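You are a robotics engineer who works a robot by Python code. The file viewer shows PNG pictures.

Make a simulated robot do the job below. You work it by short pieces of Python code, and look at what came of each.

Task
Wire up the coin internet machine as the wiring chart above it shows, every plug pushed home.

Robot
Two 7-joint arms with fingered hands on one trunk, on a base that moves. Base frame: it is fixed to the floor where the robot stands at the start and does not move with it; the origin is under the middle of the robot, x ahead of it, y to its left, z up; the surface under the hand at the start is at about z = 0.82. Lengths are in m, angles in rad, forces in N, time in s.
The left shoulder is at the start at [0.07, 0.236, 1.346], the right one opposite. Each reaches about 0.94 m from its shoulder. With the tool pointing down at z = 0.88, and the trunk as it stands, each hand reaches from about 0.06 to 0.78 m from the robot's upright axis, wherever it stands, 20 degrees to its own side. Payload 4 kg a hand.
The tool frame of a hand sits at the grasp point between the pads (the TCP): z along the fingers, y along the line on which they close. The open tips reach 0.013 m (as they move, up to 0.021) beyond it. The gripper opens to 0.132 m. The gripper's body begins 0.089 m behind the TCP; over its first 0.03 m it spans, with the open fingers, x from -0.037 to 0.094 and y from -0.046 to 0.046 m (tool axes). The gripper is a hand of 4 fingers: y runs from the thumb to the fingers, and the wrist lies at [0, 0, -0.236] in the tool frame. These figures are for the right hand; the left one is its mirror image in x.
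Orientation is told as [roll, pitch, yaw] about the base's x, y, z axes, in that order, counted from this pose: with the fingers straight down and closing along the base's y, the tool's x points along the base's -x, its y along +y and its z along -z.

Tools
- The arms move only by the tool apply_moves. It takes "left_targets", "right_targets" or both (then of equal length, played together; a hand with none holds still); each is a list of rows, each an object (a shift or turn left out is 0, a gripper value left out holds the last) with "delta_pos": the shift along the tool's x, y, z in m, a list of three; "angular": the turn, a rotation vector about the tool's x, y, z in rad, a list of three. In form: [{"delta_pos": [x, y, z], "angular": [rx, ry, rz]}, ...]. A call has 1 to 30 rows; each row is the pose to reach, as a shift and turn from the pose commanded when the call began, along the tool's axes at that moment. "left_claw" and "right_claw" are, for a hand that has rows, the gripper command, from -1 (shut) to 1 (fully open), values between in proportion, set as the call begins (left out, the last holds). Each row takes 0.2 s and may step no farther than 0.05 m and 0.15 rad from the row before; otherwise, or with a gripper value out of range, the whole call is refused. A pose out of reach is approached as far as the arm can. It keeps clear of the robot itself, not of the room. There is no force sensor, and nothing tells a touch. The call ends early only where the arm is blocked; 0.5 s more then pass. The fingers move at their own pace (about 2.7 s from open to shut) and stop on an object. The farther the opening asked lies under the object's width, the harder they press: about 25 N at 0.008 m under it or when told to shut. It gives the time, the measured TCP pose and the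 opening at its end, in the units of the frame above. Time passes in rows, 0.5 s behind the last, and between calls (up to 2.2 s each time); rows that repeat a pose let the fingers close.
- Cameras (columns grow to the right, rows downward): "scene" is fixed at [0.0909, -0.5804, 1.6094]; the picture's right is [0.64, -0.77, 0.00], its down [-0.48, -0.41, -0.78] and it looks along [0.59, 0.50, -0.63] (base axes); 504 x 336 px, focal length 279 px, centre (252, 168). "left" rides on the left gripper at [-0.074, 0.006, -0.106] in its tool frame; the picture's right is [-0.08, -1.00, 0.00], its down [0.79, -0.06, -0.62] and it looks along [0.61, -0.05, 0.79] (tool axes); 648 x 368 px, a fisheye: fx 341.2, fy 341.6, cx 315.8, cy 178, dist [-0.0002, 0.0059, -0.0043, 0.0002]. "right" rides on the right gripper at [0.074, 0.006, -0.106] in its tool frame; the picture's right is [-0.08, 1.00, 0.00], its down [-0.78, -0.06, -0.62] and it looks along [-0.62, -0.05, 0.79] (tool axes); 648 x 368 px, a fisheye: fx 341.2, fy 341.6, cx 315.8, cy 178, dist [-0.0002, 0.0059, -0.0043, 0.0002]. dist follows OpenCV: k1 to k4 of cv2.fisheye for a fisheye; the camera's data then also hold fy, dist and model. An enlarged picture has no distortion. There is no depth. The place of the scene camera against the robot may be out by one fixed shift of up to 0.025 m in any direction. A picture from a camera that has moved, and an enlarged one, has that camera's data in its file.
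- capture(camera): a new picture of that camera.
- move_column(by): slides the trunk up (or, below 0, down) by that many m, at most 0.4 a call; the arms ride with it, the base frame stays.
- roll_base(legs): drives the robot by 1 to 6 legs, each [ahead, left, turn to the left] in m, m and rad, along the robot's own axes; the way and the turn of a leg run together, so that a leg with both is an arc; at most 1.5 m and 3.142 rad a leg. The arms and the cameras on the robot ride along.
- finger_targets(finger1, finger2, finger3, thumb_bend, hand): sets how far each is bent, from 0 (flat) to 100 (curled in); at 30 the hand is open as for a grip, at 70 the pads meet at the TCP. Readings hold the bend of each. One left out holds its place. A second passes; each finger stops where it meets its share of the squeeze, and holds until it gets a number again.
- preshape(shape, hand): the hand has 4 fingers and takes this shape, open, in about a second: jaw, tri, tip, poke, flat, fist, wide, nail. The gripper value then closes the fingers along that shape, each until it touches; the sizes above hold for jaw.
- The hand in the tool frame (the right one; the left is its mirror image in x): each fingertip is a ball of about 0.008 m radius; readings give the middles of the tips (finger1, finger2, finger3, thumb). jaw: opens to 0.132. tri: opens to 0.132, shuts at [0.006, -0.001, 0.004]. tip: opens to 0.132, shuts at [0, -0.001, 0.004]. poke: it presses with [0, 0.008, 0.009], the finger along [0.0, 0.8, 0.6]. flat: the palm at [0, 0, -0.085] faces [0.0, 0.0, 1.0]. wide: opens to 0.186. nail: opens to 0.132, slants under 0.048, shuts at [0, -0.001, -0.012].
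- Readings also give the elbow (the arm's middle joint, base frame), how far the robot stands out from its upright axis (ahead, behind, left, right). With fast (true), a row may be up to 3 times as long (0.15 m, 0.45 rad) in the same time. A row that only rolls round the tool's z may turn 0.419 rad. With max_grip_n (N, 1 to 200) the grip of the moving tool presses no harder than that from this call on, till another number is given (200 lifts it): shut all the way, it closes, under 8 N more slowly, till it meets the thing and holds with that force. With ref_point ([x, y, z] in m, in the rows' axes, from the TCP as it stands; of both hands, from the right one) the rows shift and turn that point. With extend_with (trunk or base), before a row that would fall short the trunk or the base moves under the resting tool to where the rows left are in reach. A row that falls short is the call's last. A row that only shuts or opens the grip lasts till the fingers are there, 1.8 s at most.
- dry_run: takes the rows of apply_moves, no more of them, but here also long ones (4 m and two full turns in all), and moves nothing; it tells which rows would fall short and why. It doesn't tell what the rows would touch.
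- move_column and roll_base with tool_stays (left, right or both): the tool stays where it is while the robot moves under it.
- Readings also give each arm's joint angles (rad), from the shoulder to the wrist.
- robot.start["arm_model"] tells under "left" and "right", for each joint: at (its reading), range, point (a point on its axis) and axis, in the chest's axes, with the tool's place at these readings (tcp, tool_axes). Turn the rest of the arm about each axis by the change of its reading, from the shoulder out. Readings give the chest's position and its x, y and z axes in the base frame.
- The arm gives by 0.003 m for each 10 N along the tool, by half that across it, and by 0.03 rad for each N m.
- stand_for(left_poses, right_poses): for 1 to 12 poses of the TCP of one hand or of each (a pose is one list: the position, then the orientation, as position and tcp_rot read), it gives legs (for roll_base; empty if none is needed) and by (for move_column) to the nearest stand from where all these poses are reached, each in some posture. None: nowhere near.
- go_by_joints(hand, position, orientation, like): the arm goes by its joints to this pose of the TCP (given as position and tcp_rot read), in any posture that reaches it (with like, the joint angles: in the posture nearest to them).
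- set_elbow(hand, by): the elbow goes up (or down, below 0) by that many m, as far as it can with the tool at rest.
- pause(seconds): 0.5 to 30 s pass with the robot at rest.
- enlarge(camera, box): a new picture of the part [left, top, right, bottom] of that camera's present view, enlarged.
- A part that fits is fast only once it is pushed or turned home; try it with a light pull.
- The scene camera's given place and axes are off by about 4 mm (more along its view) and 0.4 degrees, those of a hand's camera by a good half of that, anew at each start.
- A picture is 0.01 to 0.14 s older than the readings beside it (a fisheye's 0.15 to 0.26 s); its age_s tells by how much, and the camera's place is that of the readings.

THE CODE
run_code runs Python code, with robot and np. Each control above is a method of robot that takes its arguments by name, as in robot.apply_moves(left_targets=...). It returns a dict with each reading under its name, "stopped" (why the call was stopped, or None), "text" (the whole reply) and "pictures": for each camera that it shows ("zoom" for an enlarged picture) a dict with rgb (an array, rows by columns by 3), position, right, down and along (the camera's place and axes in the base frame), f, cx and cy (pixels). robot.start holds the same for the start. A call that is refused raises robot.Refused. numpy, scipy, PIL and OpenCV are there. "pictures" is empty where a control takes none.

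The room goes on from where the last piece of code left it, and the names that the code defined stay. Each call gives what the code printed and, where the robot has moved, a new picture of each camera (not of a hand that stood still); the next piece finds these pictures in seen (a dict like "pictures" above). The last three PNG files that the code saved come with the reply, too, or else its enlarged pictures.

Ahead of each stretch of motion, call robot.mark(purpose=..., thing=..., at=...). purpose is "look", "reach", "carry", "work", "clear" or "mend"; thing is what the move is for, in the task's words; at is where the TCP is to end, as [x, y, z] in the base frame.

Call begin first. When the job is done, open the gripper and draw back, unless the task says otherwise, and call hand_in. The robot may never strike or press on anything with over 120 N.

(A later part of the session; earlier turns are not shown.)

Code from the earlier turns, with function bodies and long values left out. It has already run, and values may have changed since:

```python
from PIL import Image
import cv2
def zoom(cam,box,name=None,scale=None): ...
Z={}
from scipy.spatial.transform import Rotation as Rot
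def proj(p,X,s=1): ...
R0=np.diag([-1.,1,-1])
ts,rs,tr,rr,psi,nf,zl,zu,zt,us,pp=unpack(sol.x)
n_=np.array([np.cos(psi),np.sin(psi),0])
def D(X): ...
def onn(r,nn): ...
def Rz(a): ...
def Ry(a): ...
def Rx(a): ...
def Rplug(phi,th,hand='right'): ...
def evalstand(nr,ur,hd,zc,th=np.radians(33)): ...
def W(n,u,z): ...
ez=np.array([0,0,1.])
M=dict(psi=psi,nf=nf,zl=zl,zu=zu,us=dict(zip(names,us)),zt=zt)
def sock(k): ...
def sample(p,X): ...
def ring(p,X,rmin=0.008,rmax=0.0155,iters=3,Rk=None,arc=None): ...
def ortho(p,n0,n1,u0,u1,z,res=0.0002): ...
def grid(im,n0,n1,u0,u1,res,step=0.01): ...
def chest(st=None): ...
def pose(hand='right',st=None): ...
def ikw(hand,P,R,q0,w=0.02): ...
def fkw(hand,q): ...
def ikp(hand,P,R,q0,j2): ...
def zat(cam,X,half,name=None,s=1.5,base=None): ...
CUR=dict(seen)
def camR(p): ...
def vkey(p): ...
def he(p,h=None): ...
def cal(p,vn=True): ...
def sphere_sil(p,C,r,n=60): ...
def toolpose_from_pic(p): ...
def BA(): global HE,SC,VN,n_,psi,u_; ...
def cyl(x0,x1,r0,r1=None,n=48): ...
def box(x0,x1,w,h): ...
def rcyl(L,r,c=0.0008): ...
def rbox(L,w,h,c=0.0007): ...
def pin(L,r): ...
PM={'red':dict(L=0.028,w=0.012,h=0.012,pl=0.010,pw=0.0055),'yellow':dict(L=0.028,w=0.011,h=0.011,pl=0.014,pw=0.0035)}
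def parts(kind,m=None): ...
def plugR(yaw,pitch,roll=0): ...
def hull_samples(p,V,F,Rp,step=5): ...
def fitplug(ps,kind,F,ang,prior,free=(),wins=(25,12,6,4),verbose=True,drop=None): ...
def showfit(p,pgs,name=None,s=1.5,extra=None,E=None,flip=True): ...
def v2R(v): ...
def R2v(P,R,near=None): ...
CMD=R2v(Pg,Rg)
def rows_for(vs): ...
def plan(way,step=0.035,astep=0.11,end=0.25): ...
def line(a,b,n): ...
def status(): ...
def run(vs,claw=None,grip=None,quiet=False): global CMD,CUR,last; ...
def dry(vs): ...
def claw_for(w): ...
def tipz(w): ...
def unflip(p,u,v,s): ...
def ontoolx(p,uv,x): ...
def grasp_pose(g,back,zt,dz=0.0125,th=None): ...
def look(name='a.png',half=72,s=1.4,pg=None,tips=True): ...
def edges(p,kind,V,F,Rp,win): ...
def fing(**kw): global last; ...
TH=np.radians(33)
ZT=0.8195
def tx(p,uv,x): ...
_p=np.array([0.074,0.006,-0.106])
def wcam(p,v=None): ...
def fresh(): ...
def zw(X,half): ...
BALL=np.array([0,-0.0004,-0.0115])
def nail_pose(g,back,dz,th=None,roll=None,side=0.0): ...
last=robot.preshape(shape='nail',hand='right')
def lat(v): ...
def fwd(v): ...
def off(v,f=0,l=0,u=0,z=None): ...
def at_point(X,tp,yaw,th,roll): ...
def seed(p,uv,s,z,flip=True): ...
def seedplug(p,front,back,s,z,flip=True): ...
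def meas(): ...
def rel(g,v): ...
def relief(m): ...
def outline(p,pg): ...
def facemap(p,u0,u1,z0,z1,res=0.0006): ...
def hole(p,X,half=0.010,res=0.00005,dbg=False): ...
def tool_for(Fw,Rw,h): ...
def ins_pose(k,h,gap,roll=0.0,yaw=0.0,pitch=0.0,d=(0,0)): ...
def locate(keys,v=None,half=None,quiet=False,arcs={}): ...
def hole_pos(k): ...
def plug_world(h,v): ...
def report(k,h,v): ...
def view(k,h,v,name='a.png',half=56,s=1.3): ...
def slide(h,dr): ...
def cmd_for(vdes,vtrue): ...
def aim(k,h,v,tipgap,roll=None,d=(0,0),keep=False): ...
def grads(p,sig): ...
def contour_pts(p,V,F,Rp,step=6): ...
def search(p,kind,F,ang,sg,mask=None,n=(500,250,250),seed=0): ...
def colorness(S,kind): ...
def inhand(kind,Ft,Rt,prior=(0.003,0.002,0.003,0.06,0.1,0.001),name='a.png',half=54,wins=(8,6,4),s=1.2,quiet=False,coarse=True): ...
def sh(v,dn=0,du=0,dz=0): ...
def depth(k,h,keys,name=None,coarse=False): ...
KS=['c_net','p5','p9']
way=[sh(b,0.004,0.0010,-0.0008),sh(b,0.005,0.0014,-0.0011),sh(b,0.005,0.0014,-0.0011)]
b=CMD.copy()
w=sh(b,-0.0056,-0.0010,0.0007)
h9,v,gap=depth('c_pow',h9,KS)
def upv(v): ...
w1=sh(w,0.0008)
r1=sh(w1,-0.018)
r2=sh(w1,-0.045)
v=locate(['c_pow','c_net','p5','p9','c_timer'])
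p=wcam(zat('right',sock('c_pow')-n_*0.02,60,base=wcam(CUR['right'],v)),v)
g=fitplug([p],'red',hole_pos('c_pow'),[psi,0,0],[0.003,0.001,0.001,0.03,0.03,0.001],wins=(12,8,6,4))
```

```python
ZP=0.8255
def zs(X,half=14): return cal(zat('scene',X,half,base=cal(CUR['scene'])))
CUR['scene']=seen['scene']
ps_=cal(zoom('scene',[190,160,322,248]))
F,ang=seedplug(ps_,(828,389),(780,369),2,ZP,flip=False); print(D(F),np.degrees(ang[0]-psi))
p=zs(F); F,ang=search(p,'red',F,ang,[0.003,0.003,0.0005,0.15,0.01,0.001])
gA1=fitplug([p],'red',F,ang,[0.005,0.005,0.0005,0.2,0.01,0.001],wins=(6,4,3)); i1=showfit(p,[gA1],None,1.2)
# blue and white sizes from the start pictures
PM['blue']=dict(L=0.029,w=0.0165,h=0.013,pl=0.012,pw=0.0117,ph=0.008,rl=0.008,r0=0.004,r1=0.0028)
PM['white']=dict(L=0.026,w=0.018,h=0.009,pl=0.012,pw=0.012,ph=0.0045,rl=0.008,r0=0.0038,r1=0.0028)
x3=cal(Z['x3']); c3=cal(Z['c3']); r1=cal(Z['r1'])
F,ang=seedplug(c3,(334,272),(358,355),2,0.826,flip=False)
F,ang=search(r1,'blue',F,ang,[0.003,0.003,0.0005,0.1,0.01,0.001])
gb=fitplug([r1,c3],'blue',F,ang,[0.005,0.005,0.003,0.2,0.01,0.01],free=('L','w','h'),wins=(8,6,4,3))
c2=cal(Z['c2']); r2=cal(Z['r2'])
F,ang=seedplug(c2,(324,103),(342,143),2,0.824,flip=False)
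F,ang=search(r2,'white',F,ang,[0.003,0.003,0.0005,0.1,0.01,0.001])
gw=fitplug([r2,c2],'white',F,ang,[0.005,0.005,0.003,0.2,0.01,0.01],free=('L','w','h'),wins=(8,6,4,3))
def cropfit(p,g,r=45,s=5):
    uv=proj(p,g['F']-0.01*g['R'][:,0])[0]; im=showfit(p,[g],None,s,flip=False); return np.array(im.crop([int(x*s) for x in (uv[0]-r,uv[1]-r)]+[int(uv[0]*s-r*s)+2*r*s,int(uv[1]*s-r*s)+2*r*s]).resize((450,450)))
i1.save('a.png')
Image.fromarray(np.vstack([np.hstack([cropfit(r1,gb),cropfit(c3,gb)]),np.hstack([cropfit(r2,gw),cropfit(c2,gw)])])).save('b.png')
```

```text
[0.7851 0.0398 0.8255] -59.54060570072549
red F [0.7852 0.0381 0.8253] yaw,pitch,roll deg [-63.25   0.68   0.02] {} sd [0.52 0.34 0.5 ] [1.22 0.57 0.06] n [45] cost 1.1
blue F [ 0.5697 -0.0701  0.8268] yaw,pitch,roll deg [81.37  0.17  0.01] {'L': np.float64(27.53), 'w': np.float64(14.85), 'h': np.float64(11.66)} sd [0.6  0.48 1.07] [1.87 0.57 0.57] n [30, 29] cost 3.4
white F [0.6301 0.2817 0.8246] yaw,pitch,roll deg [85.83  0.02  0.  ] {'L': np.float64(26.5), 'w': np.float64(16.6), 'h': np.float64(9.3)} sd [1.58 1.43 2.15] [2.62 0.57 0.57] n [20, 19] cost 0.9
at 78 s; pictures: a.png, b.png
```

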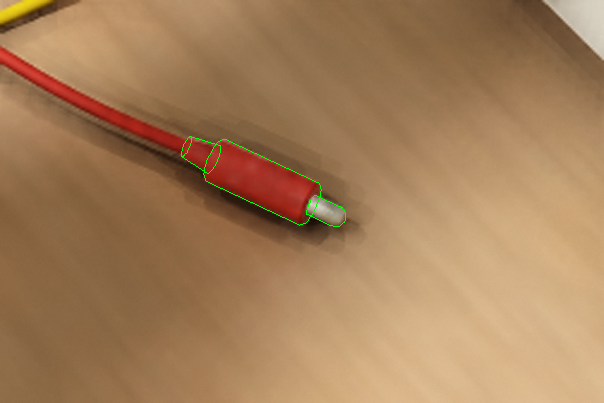

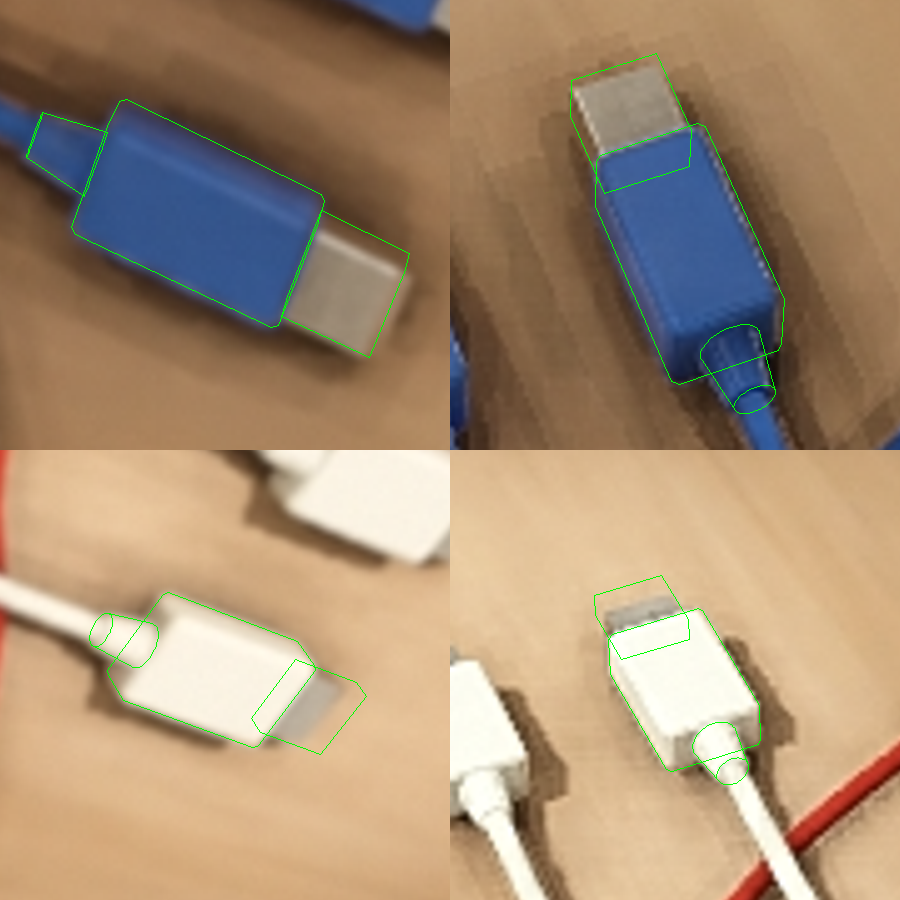

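```python
PM['blue'].update(L=0.028,w=0.015,h=0.012); PM['white'].update(L=0.027,w=0.0165,h=0.009,pl=0.008)
HP={'f3tip':(-0.023,0.1,-0.011,0.008),'f3dip':(-0.023,0.086,-0.029,0.011),'f3pip':(-0.023,0.0605,-0.056,0.013),
'f1tip':(0.023,0.1,-0.011,0.008),'f1dip':(0.023,0.086,-0.029,0.011),'f1pip':(0.023,0.0605,-0.056,0.013),
'f2tip':(0,0.018,-0.0105,0.008),'f2dip':(0,0.0373,-0.0194,0.011),'f2pip':(0,0.055,-0.048,0.013),
'ttip':(0,-0.0205,-0.012,0.0092),'tdip':(0,-0.0385,-0.021,0.012),'tpip':(0,-0.0546,-0.051,0.015),
'cam':(0.078,0.006,-0.11,0.022),'gbox':(-0.05,0,-0.135,0.02),'wr1':(0,0,-0.18,0.045),'wr2':(0,0,-0.236,0.058)}
for i,(x,y,z) in enumerate([(a,b,c) for a in(-0.035,0.035) for b in(-0.041,0.041) for c in(-0.09,-0.133)]): HP['palm%d'%i]=(x,y,z,0.006)
nf=M['nf']
BX={'POWER':(nf,1,0.403,0.582,0.848,0.946),'CTRL':(nf,1,0.092,0.382,0.848,0.946),'COIN':(nf,1,-0.10,0.056,0.848,0.946),'slot':(nf-0.006,1,-0.08,-0.048,0.86,0.91),
'MODEM':(nf,1,0.463,0.582,0.982,1.081),'ROUTER':(nf,1,0.218,0.447,0.982,1.081),'AERIAL':(nf,1,0.108,0.201,0.982,1.081),'TIMER':(nf,1,-0.002,0.091,0.982,1.081),'SPK':(nf,1,-0.111,-0.017,0.982,1.081),
'riser':(0.765,1,-0.9,-0.135,0.8,0.925),'board':(0.965,1.1,-0.15,0.6,0.8,1.5)}
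def clear(vs,top=4,desk=True):
    out={}
    for v in vs:
        R=v2R(v)
        for nm,(x,y,z,r) in HP.items():
            q=D(v[:3]+R@np.array([x,y,z]))
            for bn,b in BX.items():
                lo=np.array(b[0::2]); hi=np.array(b[1::2]); d=np.maximum(lo-q,q-hi)
                dist=(np.linalg.norm(np.maximum(d,0)) if (d>0).any() else d.max())-r
                out[(nm,bn)]=min(out.get((nm,bn),9),dist)
            if desk and nm not in('ttip','f2tip'): out[(nm,'desk')]=min(out.get((nm,'desk'),9),q[2]-r-ZT)
    print(' clear mm',[(a,b,round(float(d)*1000,1)) for (a,b),d in sorted(out.items(),key=lambda t:t[1])[:top]])
def where(v,*nms):
    R=v2R(v); print({n:D(v[:3]+R@np.array(HP[n][:3])).round(3).tolist() for n in nms})
def pick_pose(g,back,dyaw=0.0,roll=np.radians(10),th=None,side=0.0,nailz=0.0005,op=0.020):
    """balls `back` behind the front; thumb nail `nailz` above the desk"""
    th=TH if th is None else th
    a=g['R'][:,0]; a=np.array([a[0],a[1],0])/np.hypot(a[0],a[1]); yaw=np.arctan2(a[1],a[0])+dyaw; yaw+=2*np.pi*np.round((CMD[3]-yaw)/(2*np.pi))
    v=np.r_[0,0,0,yaw,th,roll]; R=v2R(v)
    C=g['F']-a*(back-0.007)                       # where the nails meet the plug
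    v[:3]=C-R@np.array([-0.003,-0.0004,-0.001])+side*lat(v)
    v[2]=ZT+nailz-(R@np.array([0.004,-(op/2+0.005),0.0]))[2]
    return v
for nm,uv in [('yel1',(728,212)),('yel1b',(688,235)),('yel2',(768,250)),('yel2b',(722,265))]: print(nm,D(seed(ps_,uv,2,0.825,False)))
gp=pick_pose(gA1,0.030,np.radians(15)); hv=off(gp,u=0.025)
print(D(gp[:3]),np.degrees(gp[3]-psi)); where(gp,'f1tip','f3tip','cam')
mid=(CMD+hv)/2; mid[2]=0.925; mid[:3]-=n_*0.025
vs=plan([mid,off(hv,u=0.02,f=-0.008,l=-0.005),hv],step=0.035); clear(vs+[gp]); dry(vs+[gp])
```

```text
yel1 [0.8132 0.1682 0.825 ]
yel1b [0.7848 0.1636 0.825 ]
yel2 [0.8153 0.134  0.825 ]
yel2b [0.788  0.1363 0.825 ]
[0.7741 0.0607 0.8248] -48.250408769496296
{'f1tip': [0.831, 0.145, 0.839], 'f3tip': [0.854, 0.114, 0.864], 'cam': [0.689, 0.152, 0.875]}
 clear mm [('tdip', 'desk', 3.9), ('f3tip', 'CTRL', 6.7), ('f1tip', 'desk', 11.4), ('f2dip', 'desk', 16.8)]
every row is in reach
right fingertips at the last pose, as now bent (base frame): [[0.828, -0.166, 0.84], [0.756, -0.214, 0.837], [0.839, -0.204, 0.865], [0.721, -0.226, 0.832]]
at 78 s; pictures: scene
```

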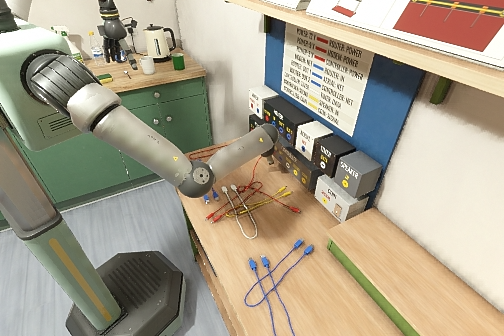

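```python
def pics_to_cur():
    for k in seen: CUR[k]=seen[k]
def survey(g,name='a.png',half=64,zs_=0.0015,s=1.2,sg=(0.003,0.003,0.001,0.08,0.01,0.001),free_roll=False):
    v=meas(); v[:3]=(v[:3]+CMD[:3])/2; v[3:]=(v[3:]+CMD[3:])/2
    p=wcam(zat('right',g['F']-g['R'][:,0]*0.016,half,base=wcam(CUR['right'],v)),v)
    mask=fmask(p,v)
    F,ang=search(p,g['kind'],g['F'],g['ang'],sg,mask)
    def drop(E):
        q=np.clip(np.round(E).astype(int),0,mask.shape[0]-1); return mask[q[:,1],q[:,0]]
    g=fitplug([p],g['kind'],F,ang,[0.005,0.005,zs_,0.2,max(sg[4],0.01),max(sg[5],0.001)],wins=(8,6,4),drop=drop)
    if name: showfit(p,[g],name,s,E=g['E'][0])
    B=v[:3]+v2R(v)@BALL; print(' from balls',(Rz(v[3]).T@(g['F']-B)*1000).round(1),'yaw rel',round(float(np.degrees((g['ang'][0]-v[3]+np.pi)%(2*np.pi)-np.pi)),1))
    return g
def fmask(p,v):
    R=v2R(v); tips=np.array(last['right_fingertips'])@R.T+v[:3]; mask=np.zeros(p['rgb'].shape[:2],np.uint8)
    for i,r,sg in ((1,0.0086,1),(3,0.0102,-1)):
        pts=np.vstack([proj(p,sphere_sil(p,c,r)) for c in (tips[i],tips[i]+R@np.array([0,sg*0.02,-0.008]))])
        cv2.fillConvexPoly(mask,cv2.convexHull(np.int32(pts)),1)
    return mask>0
robot.mark(purpose='reach',thing='other plug of the red cable',at=gp[:3].tolist())
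run(vs+[hv])
gA1=survey(gA1)
```

```text
t 81.2 stopped None TCP [0.7739 0.0605 0.8503] err mm [-0.2 -0.1  0.5] rot err [-0.001  0.003  0.001] grip 0.0202 q [ 0.07  0.94 -0.17  1.53 -0.78 -1.03  0.75]
red F [0.7857 0.038  0.8251] yaw,pitch,roll deg [-61.92  -0.12  -0.02] {} sd [0.14 0.42 0.21] [0.18 0.34 0.06] n [127] cost 8.0
 from balls [ 30.9  -4.3 -34.4] yaw rel -13.7
at 81 s; pictures: scene, right, a.png
```

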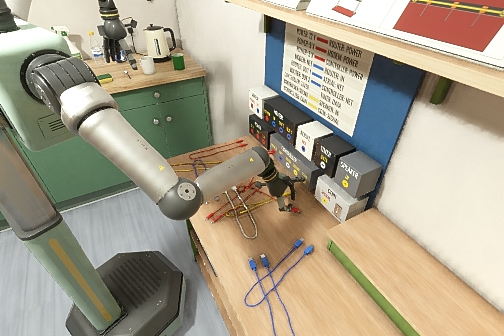

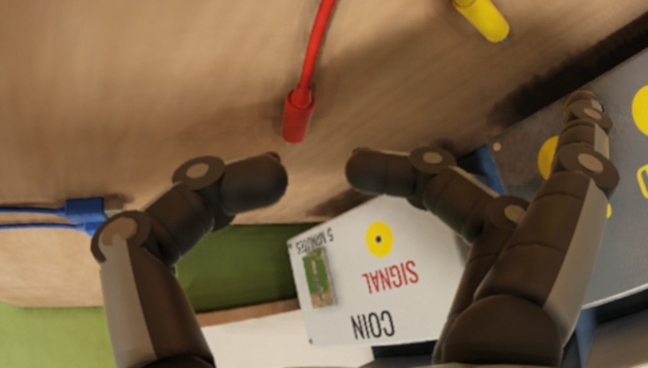

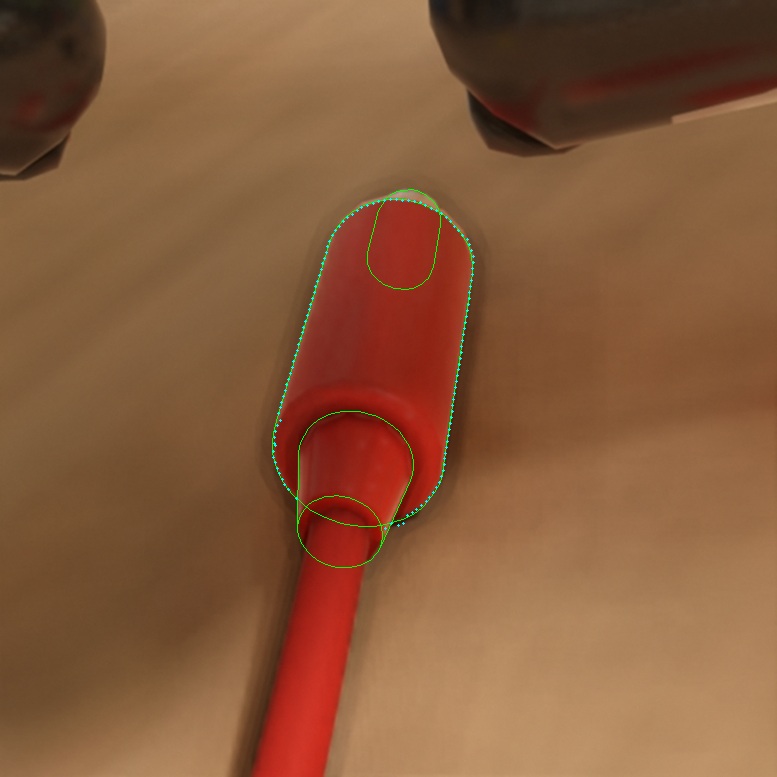

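```python
def pick(g,back,dyaw=0.0,roll=np.radians(10),op=0.020,lift=0.024,th=None,grip=5,side=0.0,thing=None):
    gp=pick_pose(g,back,dyaw,roll,th,side,nailz=-0.0005,op=op); clear([gp])
    run(plan([off(gp,u=0.008),gp],step=0.009),quiet=True); e=D(pose()[0]-CMD[:3])*1000
    drop_=(op-(g['m']['w']-0.006))/2*np.sin(roll)
    g2=off(gp,u=-drop_)
    run([off(gp,u=-drop_*0.5),g2,g2,g2,g2],claw=-1,grip=grip,quiet=True); e2=D(pose()[0]-CMD[:3])*1000
    print(' down err',e.round(1),'shut err',e2.round(1),'grip',last['right_grip_width'],last['right_bend'])
    w=off(g2,u=lift)
    robot.mark(purpose='carry',thing=thing or 'plug',at=w[:3].tolist())
    run(line(g2,w,3)+[w]); print(last['right_fingertips'],last['right_bend'])
    R=v2R(gp); return dict(kind=g['kind'],Ft=R.T@(g['F']-g2[:3]),Rt=R.T@g['R'])
h=pick(gA1,0.030,np.radians(10),thing='other plug of the red cable')
def unroll(h):
    R=Ry(-TH)@R0; a=Rot.from_matrix(R@h['Rt']).as_euler('ZYX'); h=dict(h); h['Rt']=R.T@plugR(a[0],-a[1],0); return h
h=unroll(h)
h=inhand('red',h['Ft'],h['Rt'],prior=(0.002,0.002,0.003,0.1,0.15,0.001))
```

```text
clear mm [('tdip', 'desk', 2.9), ('f3tip', 'CTRL', 3.2), ('f1tip', 'desk', 10.4), ('f2dip', 'desk', 15.8)]
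 down err [ 0.8  0.6 -0.4] shut err [1.  0.7 0.9] grip 0.0043 [18.0, 74.0, 16.0, 88.0]
t 85.8 stopped None TCP [0.7747 0.0613 0.8467] err mm [0.4 0.9 0.2] rot err [0.002 0.002 0.002] grip 0.004 q [ 0.09  0.9  -0.16  1.51 -0.79 -1.09  0.78]
[[0.0226, 0.0881, -0.0017], [-0.0002, 0.0091, -0.0104], [-0.023, 0.0895, -0.001], [-0.0007, -0.0138, -0.0124]] [16.0, 74.0, 13.0, 88.0]
 in hand from balls (fwd,left,up) mm [33.24 -4.02 -8.21] yaw,pitch,roll [-7.18 -0.22  0.02] n 46
at 86 s; pictures: scene, right, a.png
```

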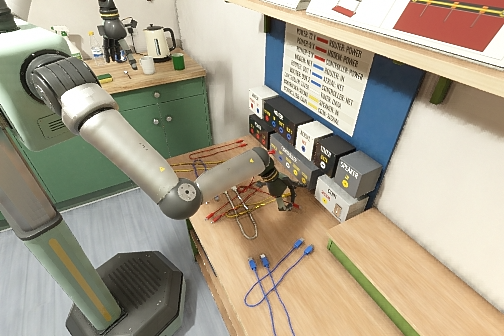

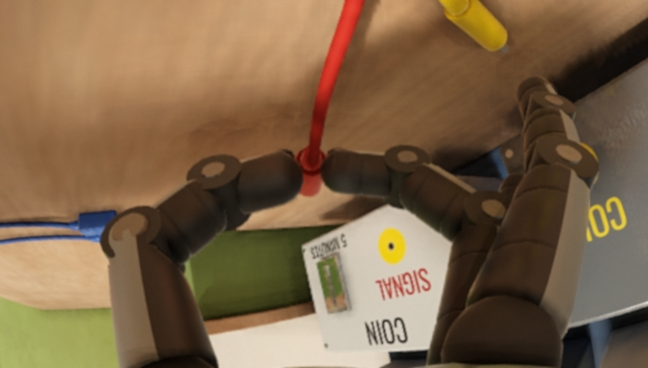

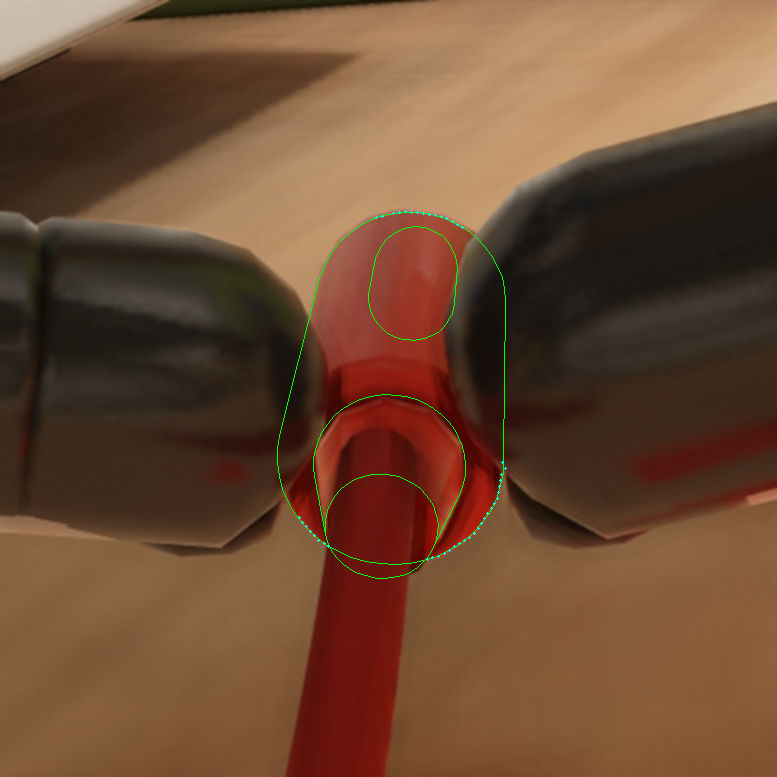

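```python
w=sh(CMD,-0.012,0.008,0.02)
run(line(CMD.copy(),w,4)+[w,w],claw=-1,grip=25)
print(last['right_fingertips'],last['right_bend'])
h=inhand('red',h['Ft'],h['Rt'],prior=(0.003,0.002,0.004,0.08,0.15,0.001))
_=zat('scene',CMD[:3],14,'b.png',1.5)
```

```text
t 87.1 stopped None TCP [0.7627 0.0685 0.866 ] err mm [ 0.3  0.1 -0.5] rot err [0.002 0.002 0.001] grip 0.0034 q [ 0.06  0.88 -0.07  1.59 -0.92 -1.15  0.85]
[[0.0233, 0.0777, 0.0029], [-0.0002, 0.0091, -0.0104], [-0.0234, 0.0817, 0.0016], [-0.0007, -0.0138, -0.0124]] [26.0, 74.0, 22.0, 88.0]
 in hand from balls (fwd,left,up) mm [35.01 -3.8  -8.62] yaw,pitch,roll [-6.45  0.9   0.04] n 47
at 87 s; pictures: scene, right, a.png, b.png
```

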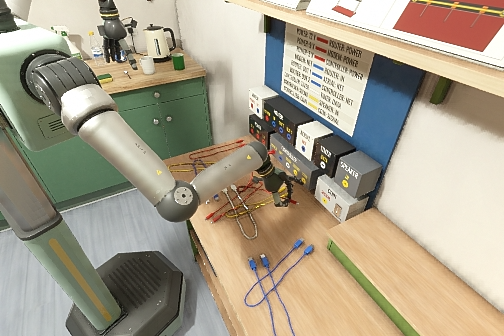

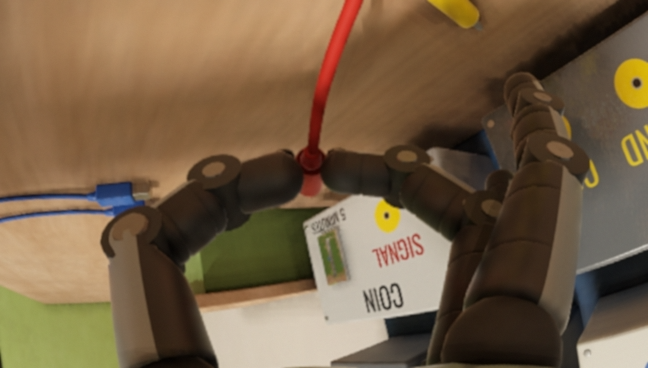

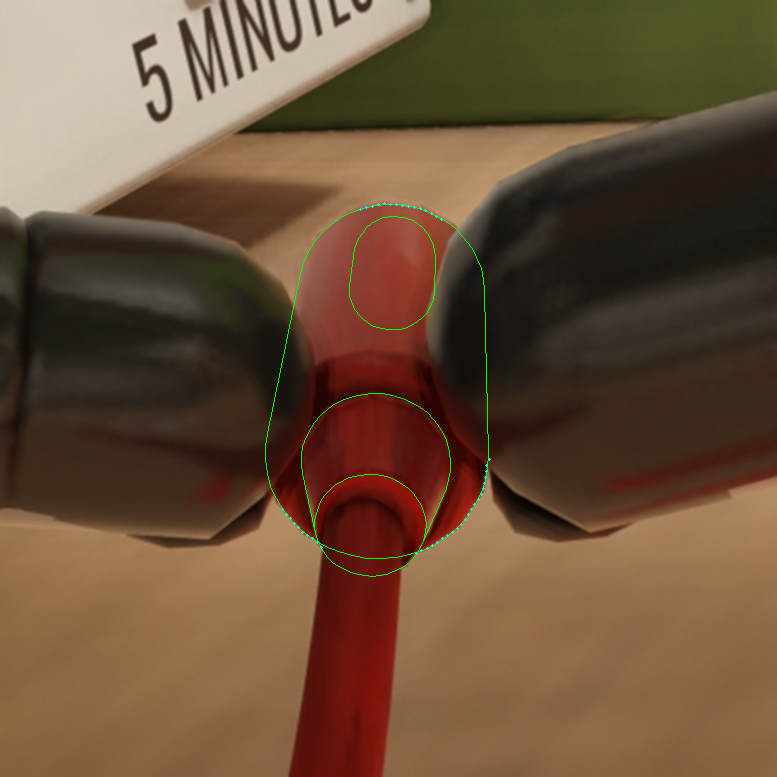

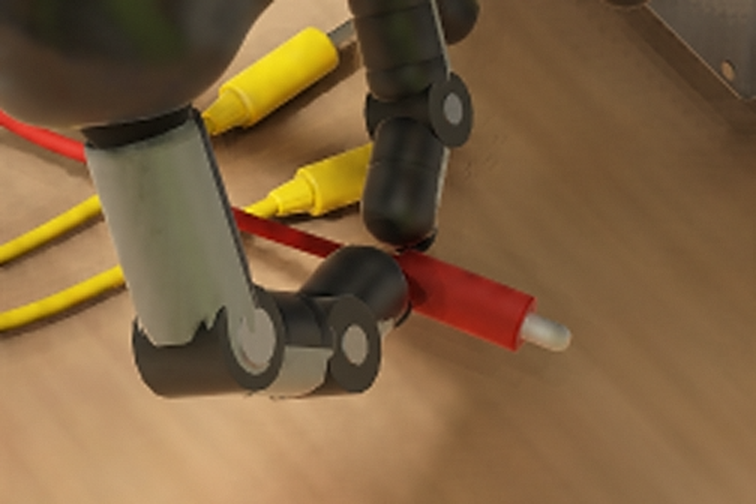

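```python
vm=meas(); vm=(vm+CMD)/2
p=zs(CMD[:3]); R=v2R(vm); tp2=np.array(last['right_fingertips'])@R.T+vm[:3]
g=plug_world(h,vm)
e=Rot.from_matrix(g['R']).as_euler('ZYX')
gs=fitplug([p],'red',g['F'],[e[0],-e[1],0],[0.004,0.004,0.0003,0.02,0.02,0.001],wins=(15,10,6,4))
print('scene - hand estimate, in plug axes mm',g['R'].T@(gs['F']-g['F'])*1000)
showfit(p,[g],'a.png',2,extra=[sphere_sil(p,tp2[1],0.008),sphere_sil(p,tp2[3],0.0092)])
```

```text
red F [0.7771 0.0429 0.8665] yaw,pitch,roll deg [-58.39  -0.28   0.  ] {} sd [0.44 0.47 0.3 ] [1.02 1.03 0.06] n [36] cost 2.7
scene - hand estimate, in plug axes mm [ 0.3779  0.0989 -0.0221]
at 87 s; pictures: a.png
```

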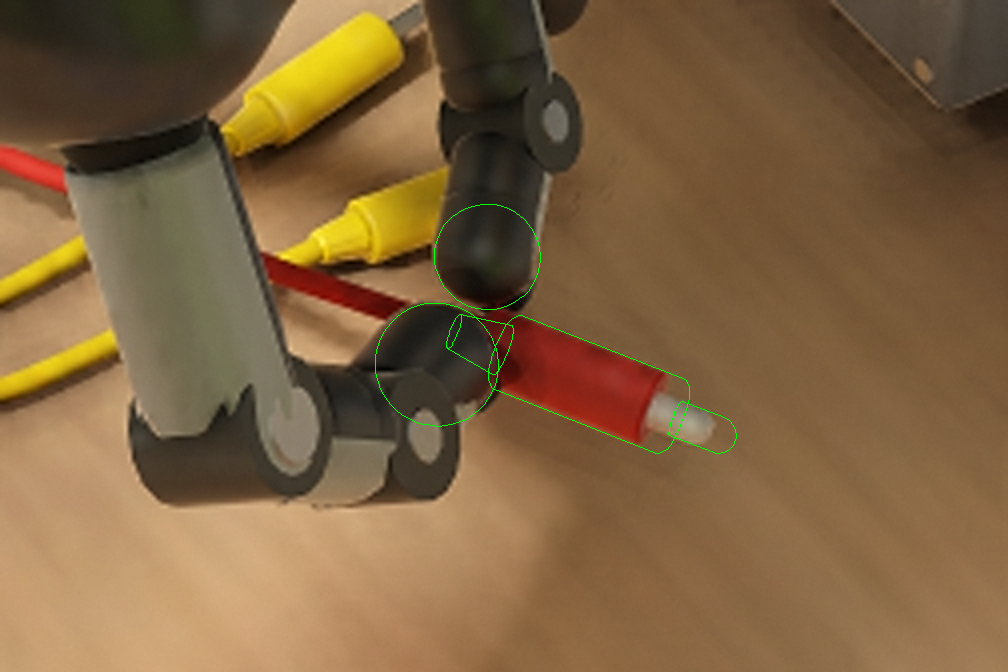

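```python
_inhand=inhand
def inh(h,fw=None,sg=(0.002,0.003,0.05,0.08,0.001),name='a.png',coarse=True,s=1.1,sf=0.0001,quiet=False):
    Ft=h['Ft']
    if fw is not None:
        Hh=Ry(-TH)@R0; d=Ft-_p; d/=np.linalg.norm(d); cur=(Hh@(Ft-BALL))[0]; Ft=Ft+d*(fw-cur)/(Hh@d)[0]
    return inhand(h['kind'],Ft,h['Rt'],prior=(sf,)+tuple(sg),name=name,coarse=coarse,wins=(8,6,4) if coarse else (12,8,6,4),s=s,quiet=quiet)
h=inh(h,0.0313,name='b.png')
so=ins_pose('p5',h,0.040,0); hm=ins_pose('p5',h,0.0,0)
m1=CMD.copy(); m1[:3]=W(0.735,0.17,0.935); m1[3]=psi-np.radians(35); m1[5]=np.radians(5)
m2=so.copy(); m2[:3]=W(0.765,0.36,0.935)
vs=plan([m1,m2,so],step=0.035); clear(vs); clear([hm]); dry(vs+[hm])
robot.mark(purpose='carry',thing='red plug to POWER: 5 V',at=hm[:3].tolist())
run(vs+[so,so])
h=inh(h,0.0313,name='b.png')
v=locate(['p5','c_pow','c_net','p9','p12','r_pow','m_net'])
g=report('p5',h,v); _=view('p5',h,v,half=80,s=1.1)
```

```text
in hand from balls (fwd,left,up) mm [31.36 -3.57 -7.65] yaw,pitch,roll [-6.49 -0.79  0.06] n 46
 clear mm [('f3tip', 'CTRL', 20.4), ('f3dip', 'CTRL', 36.2), ('f1tip', 'desk', 39.0), ('f1tip', 'CTRL', 42.0)]
 clear mm [('f3tip', 'POWER', 15.7), ('ttip', 'POWER', 20.5), ('tdip', 'POWER', 20.8), ('f3dip', 'POWER', 21.1)]
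every row is in reach
right fingertips at the last pose, as now bent (base frame): [[0.948, 0.182, 0.855], [0.942, 0.112, 0.878], [0.986, 0.176, 0.881], [0.935, 0.09, 0.88]]
t 91.4 stopped None TCP [0.8035 0.4396 0.8707] err mm [0.5 0.2 0.3] rot err [ 0.002  0.002 -0.001] grip 0.0005 q [ 0.5   0.46 -0.54  1.45 -0.6  -1.16 -0.2 ]
 in hand from balls (fwd,left,up) mm [31.31 -2.37 -6.91] yaw,pitch,roll [-4.09  1.93  0.03] n 53
 rings [('p5', 77, 12.14, [-0.3, -0.1]), ('c_net', 120, 12.06, [0.0, -0.3]), ('p9', 48, 11.62, [-0.6, 0.6])] 
 pose corr mm [-0.52  0.31  0.18] [-0.0017  0.0005  0.0003] cost 1.56 vs CMD [0.   0.47 0.47]
 tip - hole (n,u,z) mm [-30.7    1.88   1.57] yaw,pitch,roll [ 2.35  2.57 -0.12]
at 91 s; pictures: scene, right, b.png, a.png
```

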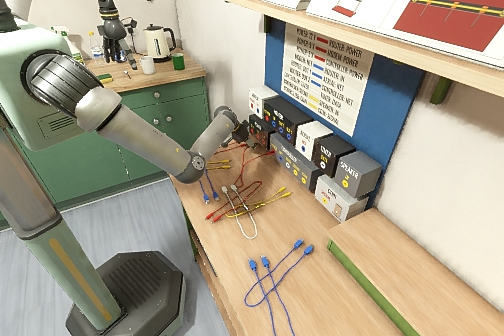

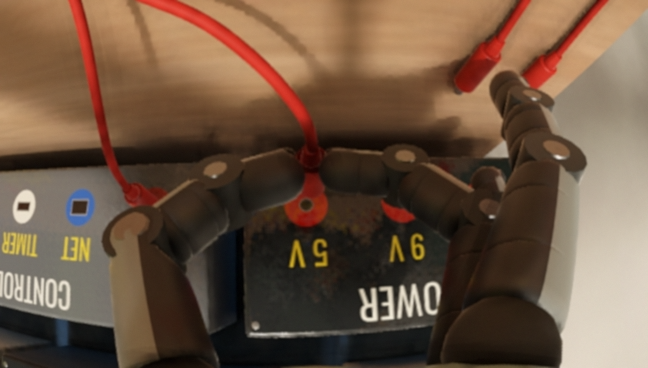

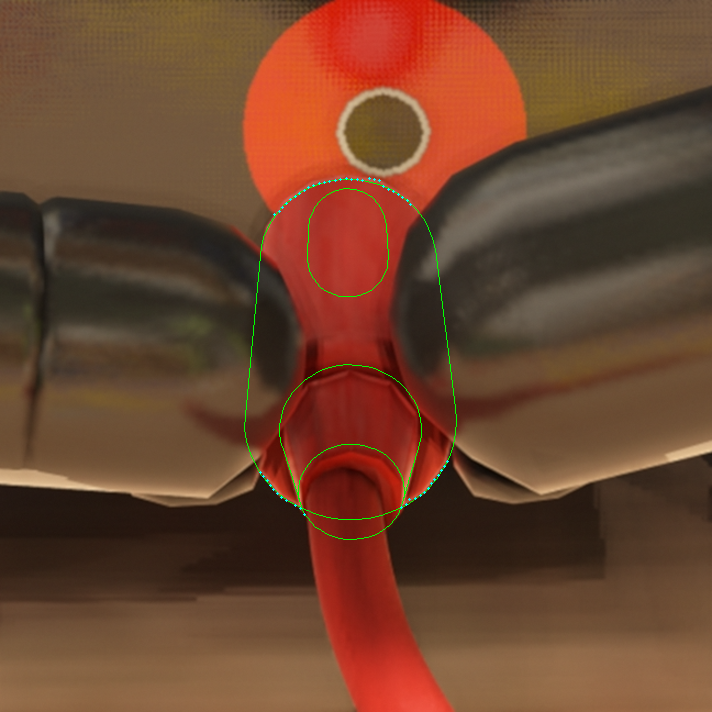

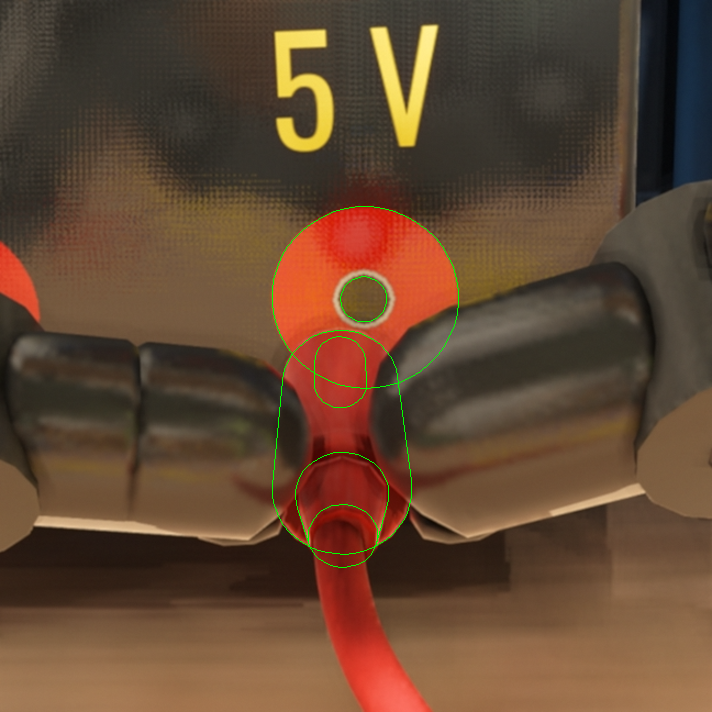

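```python
a=aim('p5',h,v,0.003,roll=0)
run(plan([a],step=0.01)+[a,a])
print(last['right_fingertips'],last['right_bend'])
h=inh(h,0.0313,name=None)
v=locate(['p5','c_pow','c_net','p9','p12'])
g=report('p5',h,v); _=view('p5',h,v,half=45,s=1.4)
```

```text
t 93.5 stopped None TCP [0.8298 0.4387 0.8702] err mm [-0.7 -0.3 -0.2] rot err [-0.001  0.    -0.001] grip 0.0005 q [ 0.58  0.4  -0.5   1.31 -0.63 -1.16 -0.22]
[[0.0232, 0.0773, 0.004], [-0.0002, 0.0091, -0.0104], [-0.0221, 0.0768, 0.0051], [0.0, -0.0127, -0.0106]] [27.0, 74.0, 27.0, 88.0]
 in hand from balls (fwd,left,up) mm [31.26 -2.48 -6.64] yaw,pitch,roll [-4.39  2.47  0.02] n 52
 rings [('p5', 57, 11.98, [-2.4, -1.0]), ('c_pow', 55, 12.13, [-2.7, -1.3]), ('c_net', 120, 12.16, [-2.9, -1.3])] 
 pose corr mm [0.38 2.31 0.93] [-0.0014  0.0003  0.0011] cost 1.58 vs CMD [-0.36  2.05  0.73]
 tip - hole (n,u,z) mm [-3.4   1.45  0.73] yaw,pitch,roll [-0.26  0.71 -0.1 ]
at 94 s; pictures: scene, right, a.png
```

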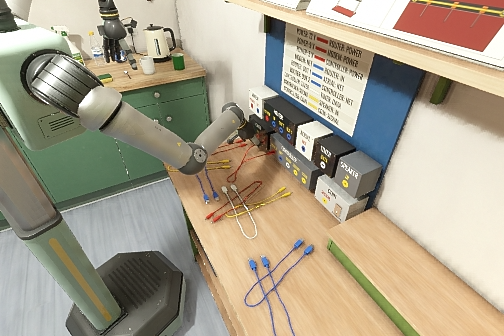

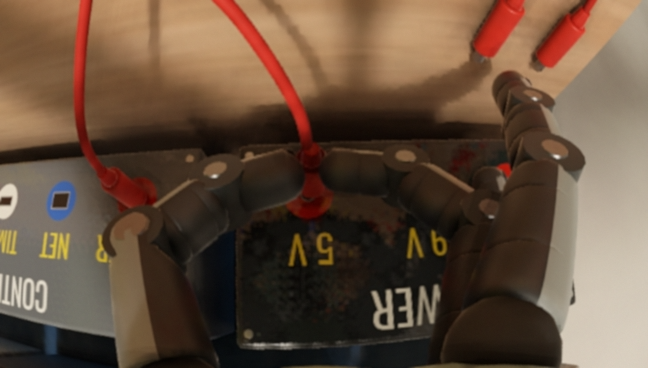

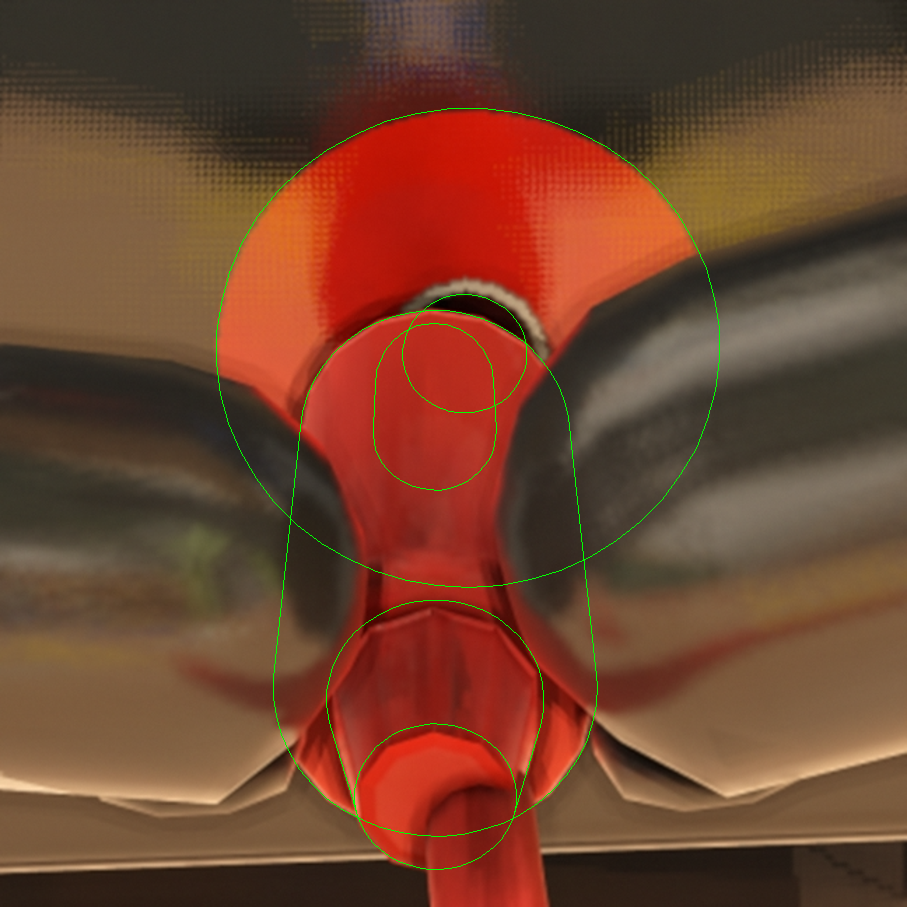

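```python
def wait(t=0.5):
    global last
    last=robot.pause(seconds=t); CUR['right']=robot.capture(camera='right')['pictures']['right']; status()
wait()
h=inh(h,0.0313,name=None)
v=locate(['p5','c_pow','c_net','p9','p12'])
g=report('p5',h,v); _=view('p5',h,v,half=45,s=1.2)
```

```text
t 94.0 stopped None TCP [0.8298 0.4388 0.8701] err mm [-0.8 -0.2 -0.3] rot err [-0.001  0.    -0.001] grip 0.0005 q [ 0.58  0.4  -0.5   1.31 -0.63 -1.16 -0.22]
 in hand from balls (fwd,left,up) mm [31.31 -2.49 -6.71] yaw,pitch,roll [-4.41  2.4   0.03] n 54
 rings [('p5', 61, 12.12, [-0.7, -0.2]), ('c_pow', 48, 12.21, [-1.0, -0.2]), ('c_net', 120, 12.18, [-1.3, -0.3])] 
 pose corr mm [0.5  0.63 0.02] [-0.0006  0.0002  0.0012] cost 0.27 vs CMD [-0.27  0.47 -0.28]
 tip - hole (n,u,z) mm [-3.26 -0.14 -0.38] yaw,pitch,roll [-0.28  0.62 -0.05]
at 94 s; pictures: scene, a.png
```

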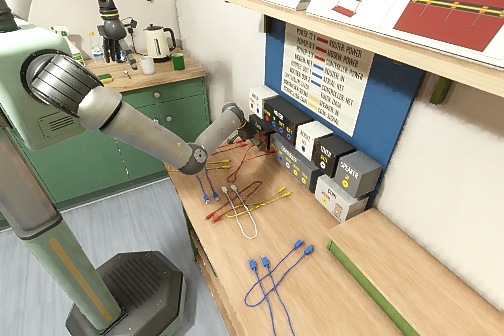

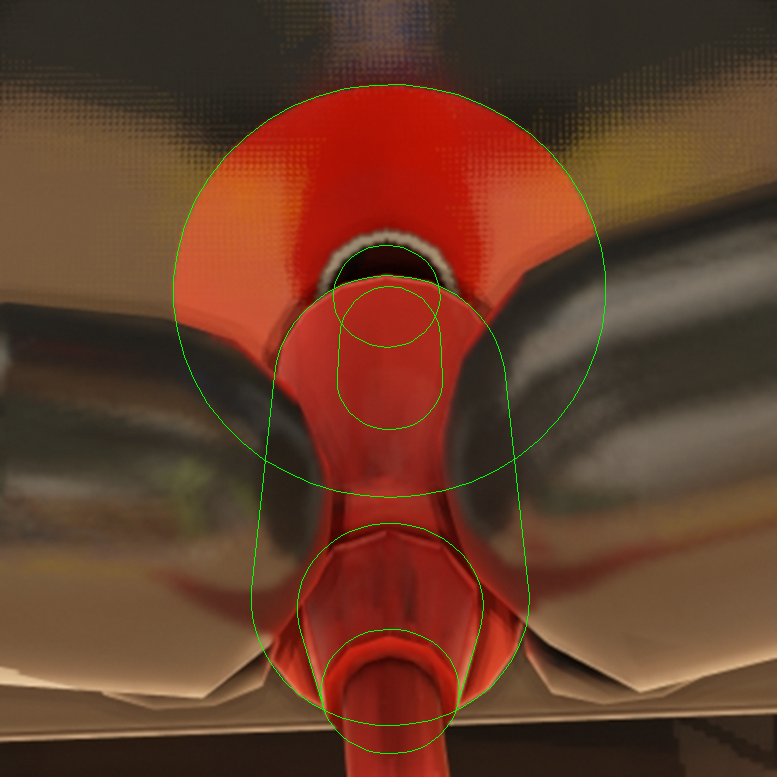

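```python
def push_rows(a0,pl,start=0.004,Fd=0.0033,extra=0.0015,k=0.35):
    """a0: command with the tip at the face. Returns rows up to home plus the arm's give."""
    dn=upv(a0); rows=[]
    def at(d,g): 
        w=sh(a0,d); w[:3]-=dn*k*g; return w
    rows+=[at(-0.0005,0),at(start/2,0),at(start,0),at(start+Fd/2,Fd/2),at(start+Fd,Fd)]
    n=int(np.ceil((pl-start)/0.002))
    rows+=[at(start+Fd+(pl-start)*(i+1)/n,Fd) for i in range(n)]
    rows+=[at(pl+Fd+extra,Fd+extra)]
    return rows
a0=aim('p5',h,v,0.0,roll=0)
rows=push_rows(a0,0.0095)
robot.mark(purpose='work',thing='red plug into POWER: 5 V',at=rows[-1][:3].tolist())
run(rows+[rows[-1]]); wait()
h2=inh(h,None,name='a.png',sf=0.002)
v=locate(['c_pow','c_net','p9','p12','p5']); g=report('p5',h,v); g=report('p5',h2,v)
R=v2R(v); print('f3',D(v[:3]+R@np.array(last['right_fingertips'][2])),M['nf'])
```

```text
t 96.2 stopped None TCP [0.8415 0.44   0.8696] err mm [-6.6  1.1  0.1] rot err [-0.002  0.002  0.001] grip 0.0017 q [ 0.62  0.39 -0.5   1.23 -0.64 -1.13 -0.25]
t 96.7 stopped None TCP [0.8416 0.4401 0.8696] err mm [-6.5  1.2  0.1] rot err [-0.002  0.002  0.001] grip 0.0017 q [ 0.62  0.39 -0.5   1.23 -0.64 -1.13 -0.25]
 in hand from balls (fwd,left,up) mm [30.01 -3.63 -5.56] yaw,pitch,roll [-9.46  8.76  0.03] n 62
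 rings [('c_pow', 66, 11.96, [0.0, 0.7]), ('c_net', 120, 11.98, [0.6, 0.7]), ('p5', 54, 11.98, [-0.9, 0.8])] 
 pose corr mm [-1.38  0.89 -0.26] [-0.0007  0.0003 -0.0006] cost 0.74 vs CMD [-7.85  2.05 -0.14]
 tip - hole (n,u,z) mm [ 6.72  1.61 -1.58] yaw,pitch,roll [ 0.02 -0.07 -0.1 ]
 tip - hole (n,u,z) mm [ 5.47 -0.45  0.68] yaw,pitch,roll [-4.98  6.32 -0.32]
f3 [0.8546 0.5208 0.8791] 0.8683001758746405
at 97 s; pictures: scene, right, a.png
```

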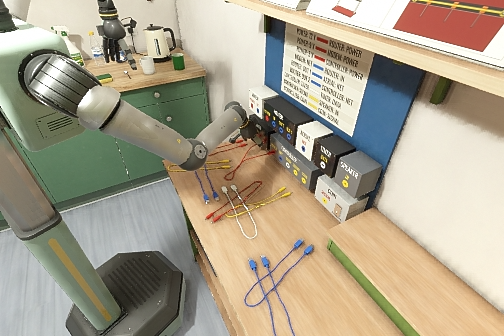

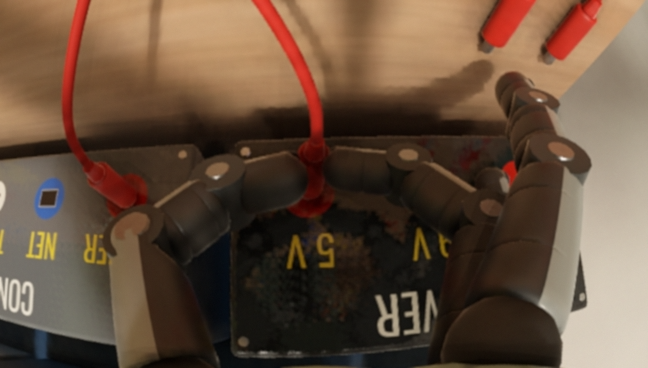

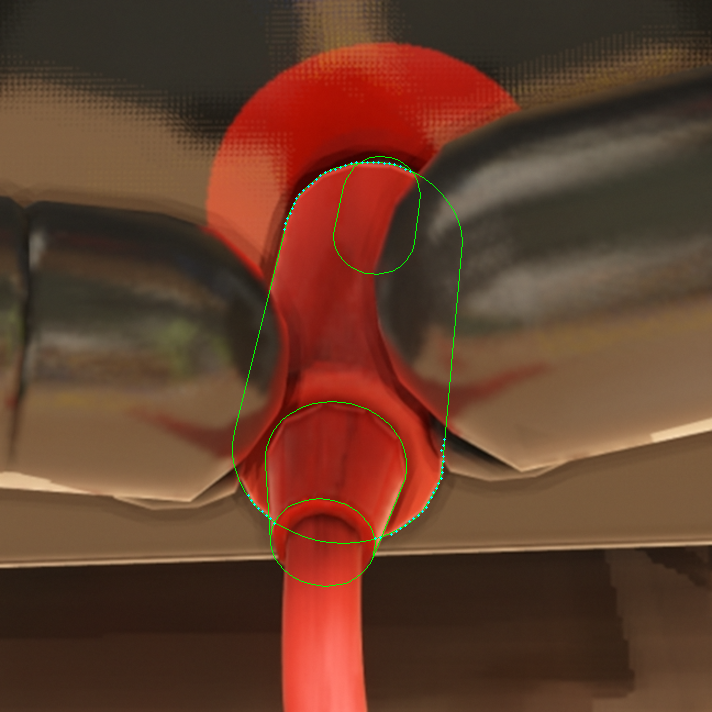

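```python
b=CMD.copy()
robot.mark(purpose='mend',thing='red plug into POWER: 5 V',at=sh(b,-0.004,-0.0015,0.0024)[:3].tolist())
w=sh(b,-0.004,-0.0015,0.0024)
run(line(b,w,3)); wait()
h3=inh(h2,None,name='a.png',sf=0.001)
v=locate(['c_pow','c_net','p9','p12','p5']); g=report('p5',h3,v); print(last['right_fingertips'])
```

```text
t 97.6 stopped None TCP [0.8402 0.4393 0.8708] err mm [-3.9  1.9 -1.1] rot err [-0.002  0.004 -0.   ] grip 0.001 q [ 0.61  0.39 -0.49  1.25 -0.65 -1.14 -0.24]
t 98.1 stopped None TCP [0.8403 0.4391 0.8708] err mm [-3.8  1.7 -1.1] rot err [-0.002  0.004 -0.   ] grip 0.0009 q [ 0.61  0.39 -0.49  1.25 -0.65 -1.14 -0.24]
 in hand from balls (fwd,left,up) mm [30.53 -2.93 -7.38] yaw,pitch,roll [-7.99  5.86  0.03] n 54
 rings [('c_pow', 74, 12.08, [-1.0, -0.6]), ('c_net', 120, 12.1, [-0.9, -0.5]), ('p5', 50, 12.34, [-1.2, -0.9])] 
 pose corr mm [-0.15  1.08  0.75] [ 0.0012 -0.0006  0.0001] cost 0.86 vs CMD [-3.96  2.79 -0.33]
 tip - hole (n,u,z) mm [ 5.8  -0.26  0.52] yaw,pitch,roll [-3.56  3.3  -0.16]
[[0.0233, 0.0781, 0.0026], [0.0005, 0.0091, -0.0094], [-0.0226, 0.0785, 0.0021], [-0.0002, -0.0113, -0.0117]]
at 98 s; pictures: scene, a.png
```

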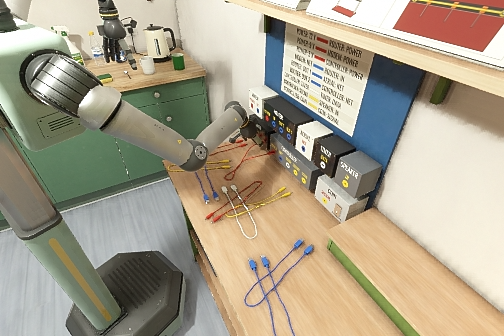

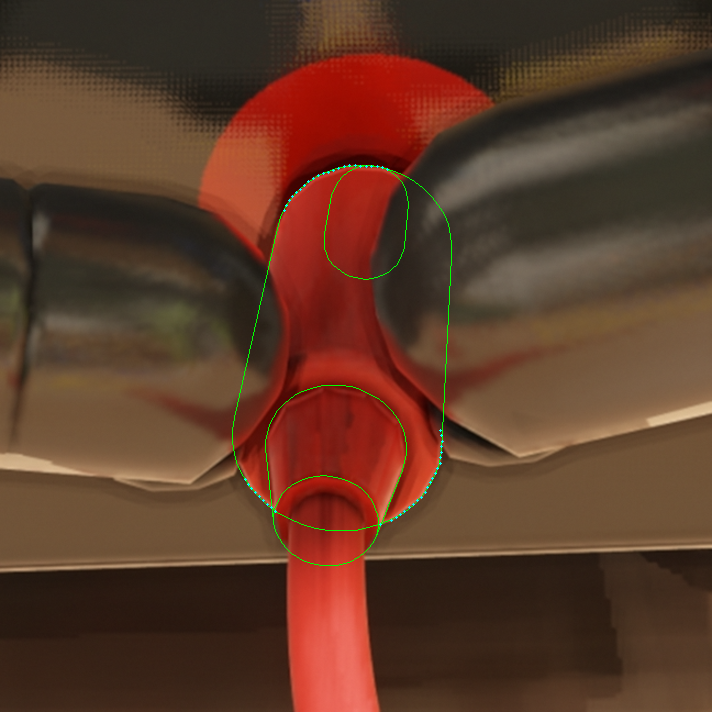

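```python
b=CMD.copy(); w=sh(b,0,-0.0022,0.0015)
run(line(b,w,3)); wait()
h3=inh(h3,None,name='a.png',sf=0.001)
v=locate(['c_pow','c_net','p9','p12','p5']); g=report('p5',h3,v); print(last['right_fingertips'])
```

```text
t 99.1 stopped None TCP [0.8416 0.437  0.8724] err mm [-2.4  1.8 -1. ] rot err [0.    0.003 0.001] grip 0.0 q [ 0.61  0.39 -0.48  1.25 -0.66 -1.14 -0.24]
t 99.6 stopped None TCP [0.8416 0.437  0.8725] err mm [-2.4  1.8 -0.9] rot err [0.    0.003 0.001] grip 0.0 q [ 0.61  0.39 -0.48  1.25 -0.66 -1.14 -0.24]
 in hand from balls (fwd,left,up) mm [30.63 -1.43 -8.84] yaw,pitch,roll [-4.58  3.43  0.03] n 57
 rings [('c_pow', 79, 12.02, [-0.6, -0.3]), ('c_net', 120, 12.01, [-0.2, -0.4]), ('p5', 50, 11.38, [-1.1, 0.4])] 
 pose corr mm [-0.98  1.11  0.43] [-0.002   0.0006  0.0002] cost 2.37 vs CMD [-3.41  2.87 -0.45]
 tip - hole (n,u,z) mm [ 6.3  -0.28  0.03] yaw,pitch,roll [-0.1   0.85 -0.09]
[[0.0233, 0.0781, 0.0026], [0.0005, 0.0091, -0.0094], [-0.0226, 0.0785, 0.0021], [-0.0002, -0.0113, -0.0117]]
at 100 s; pictures: scene, a.png
```

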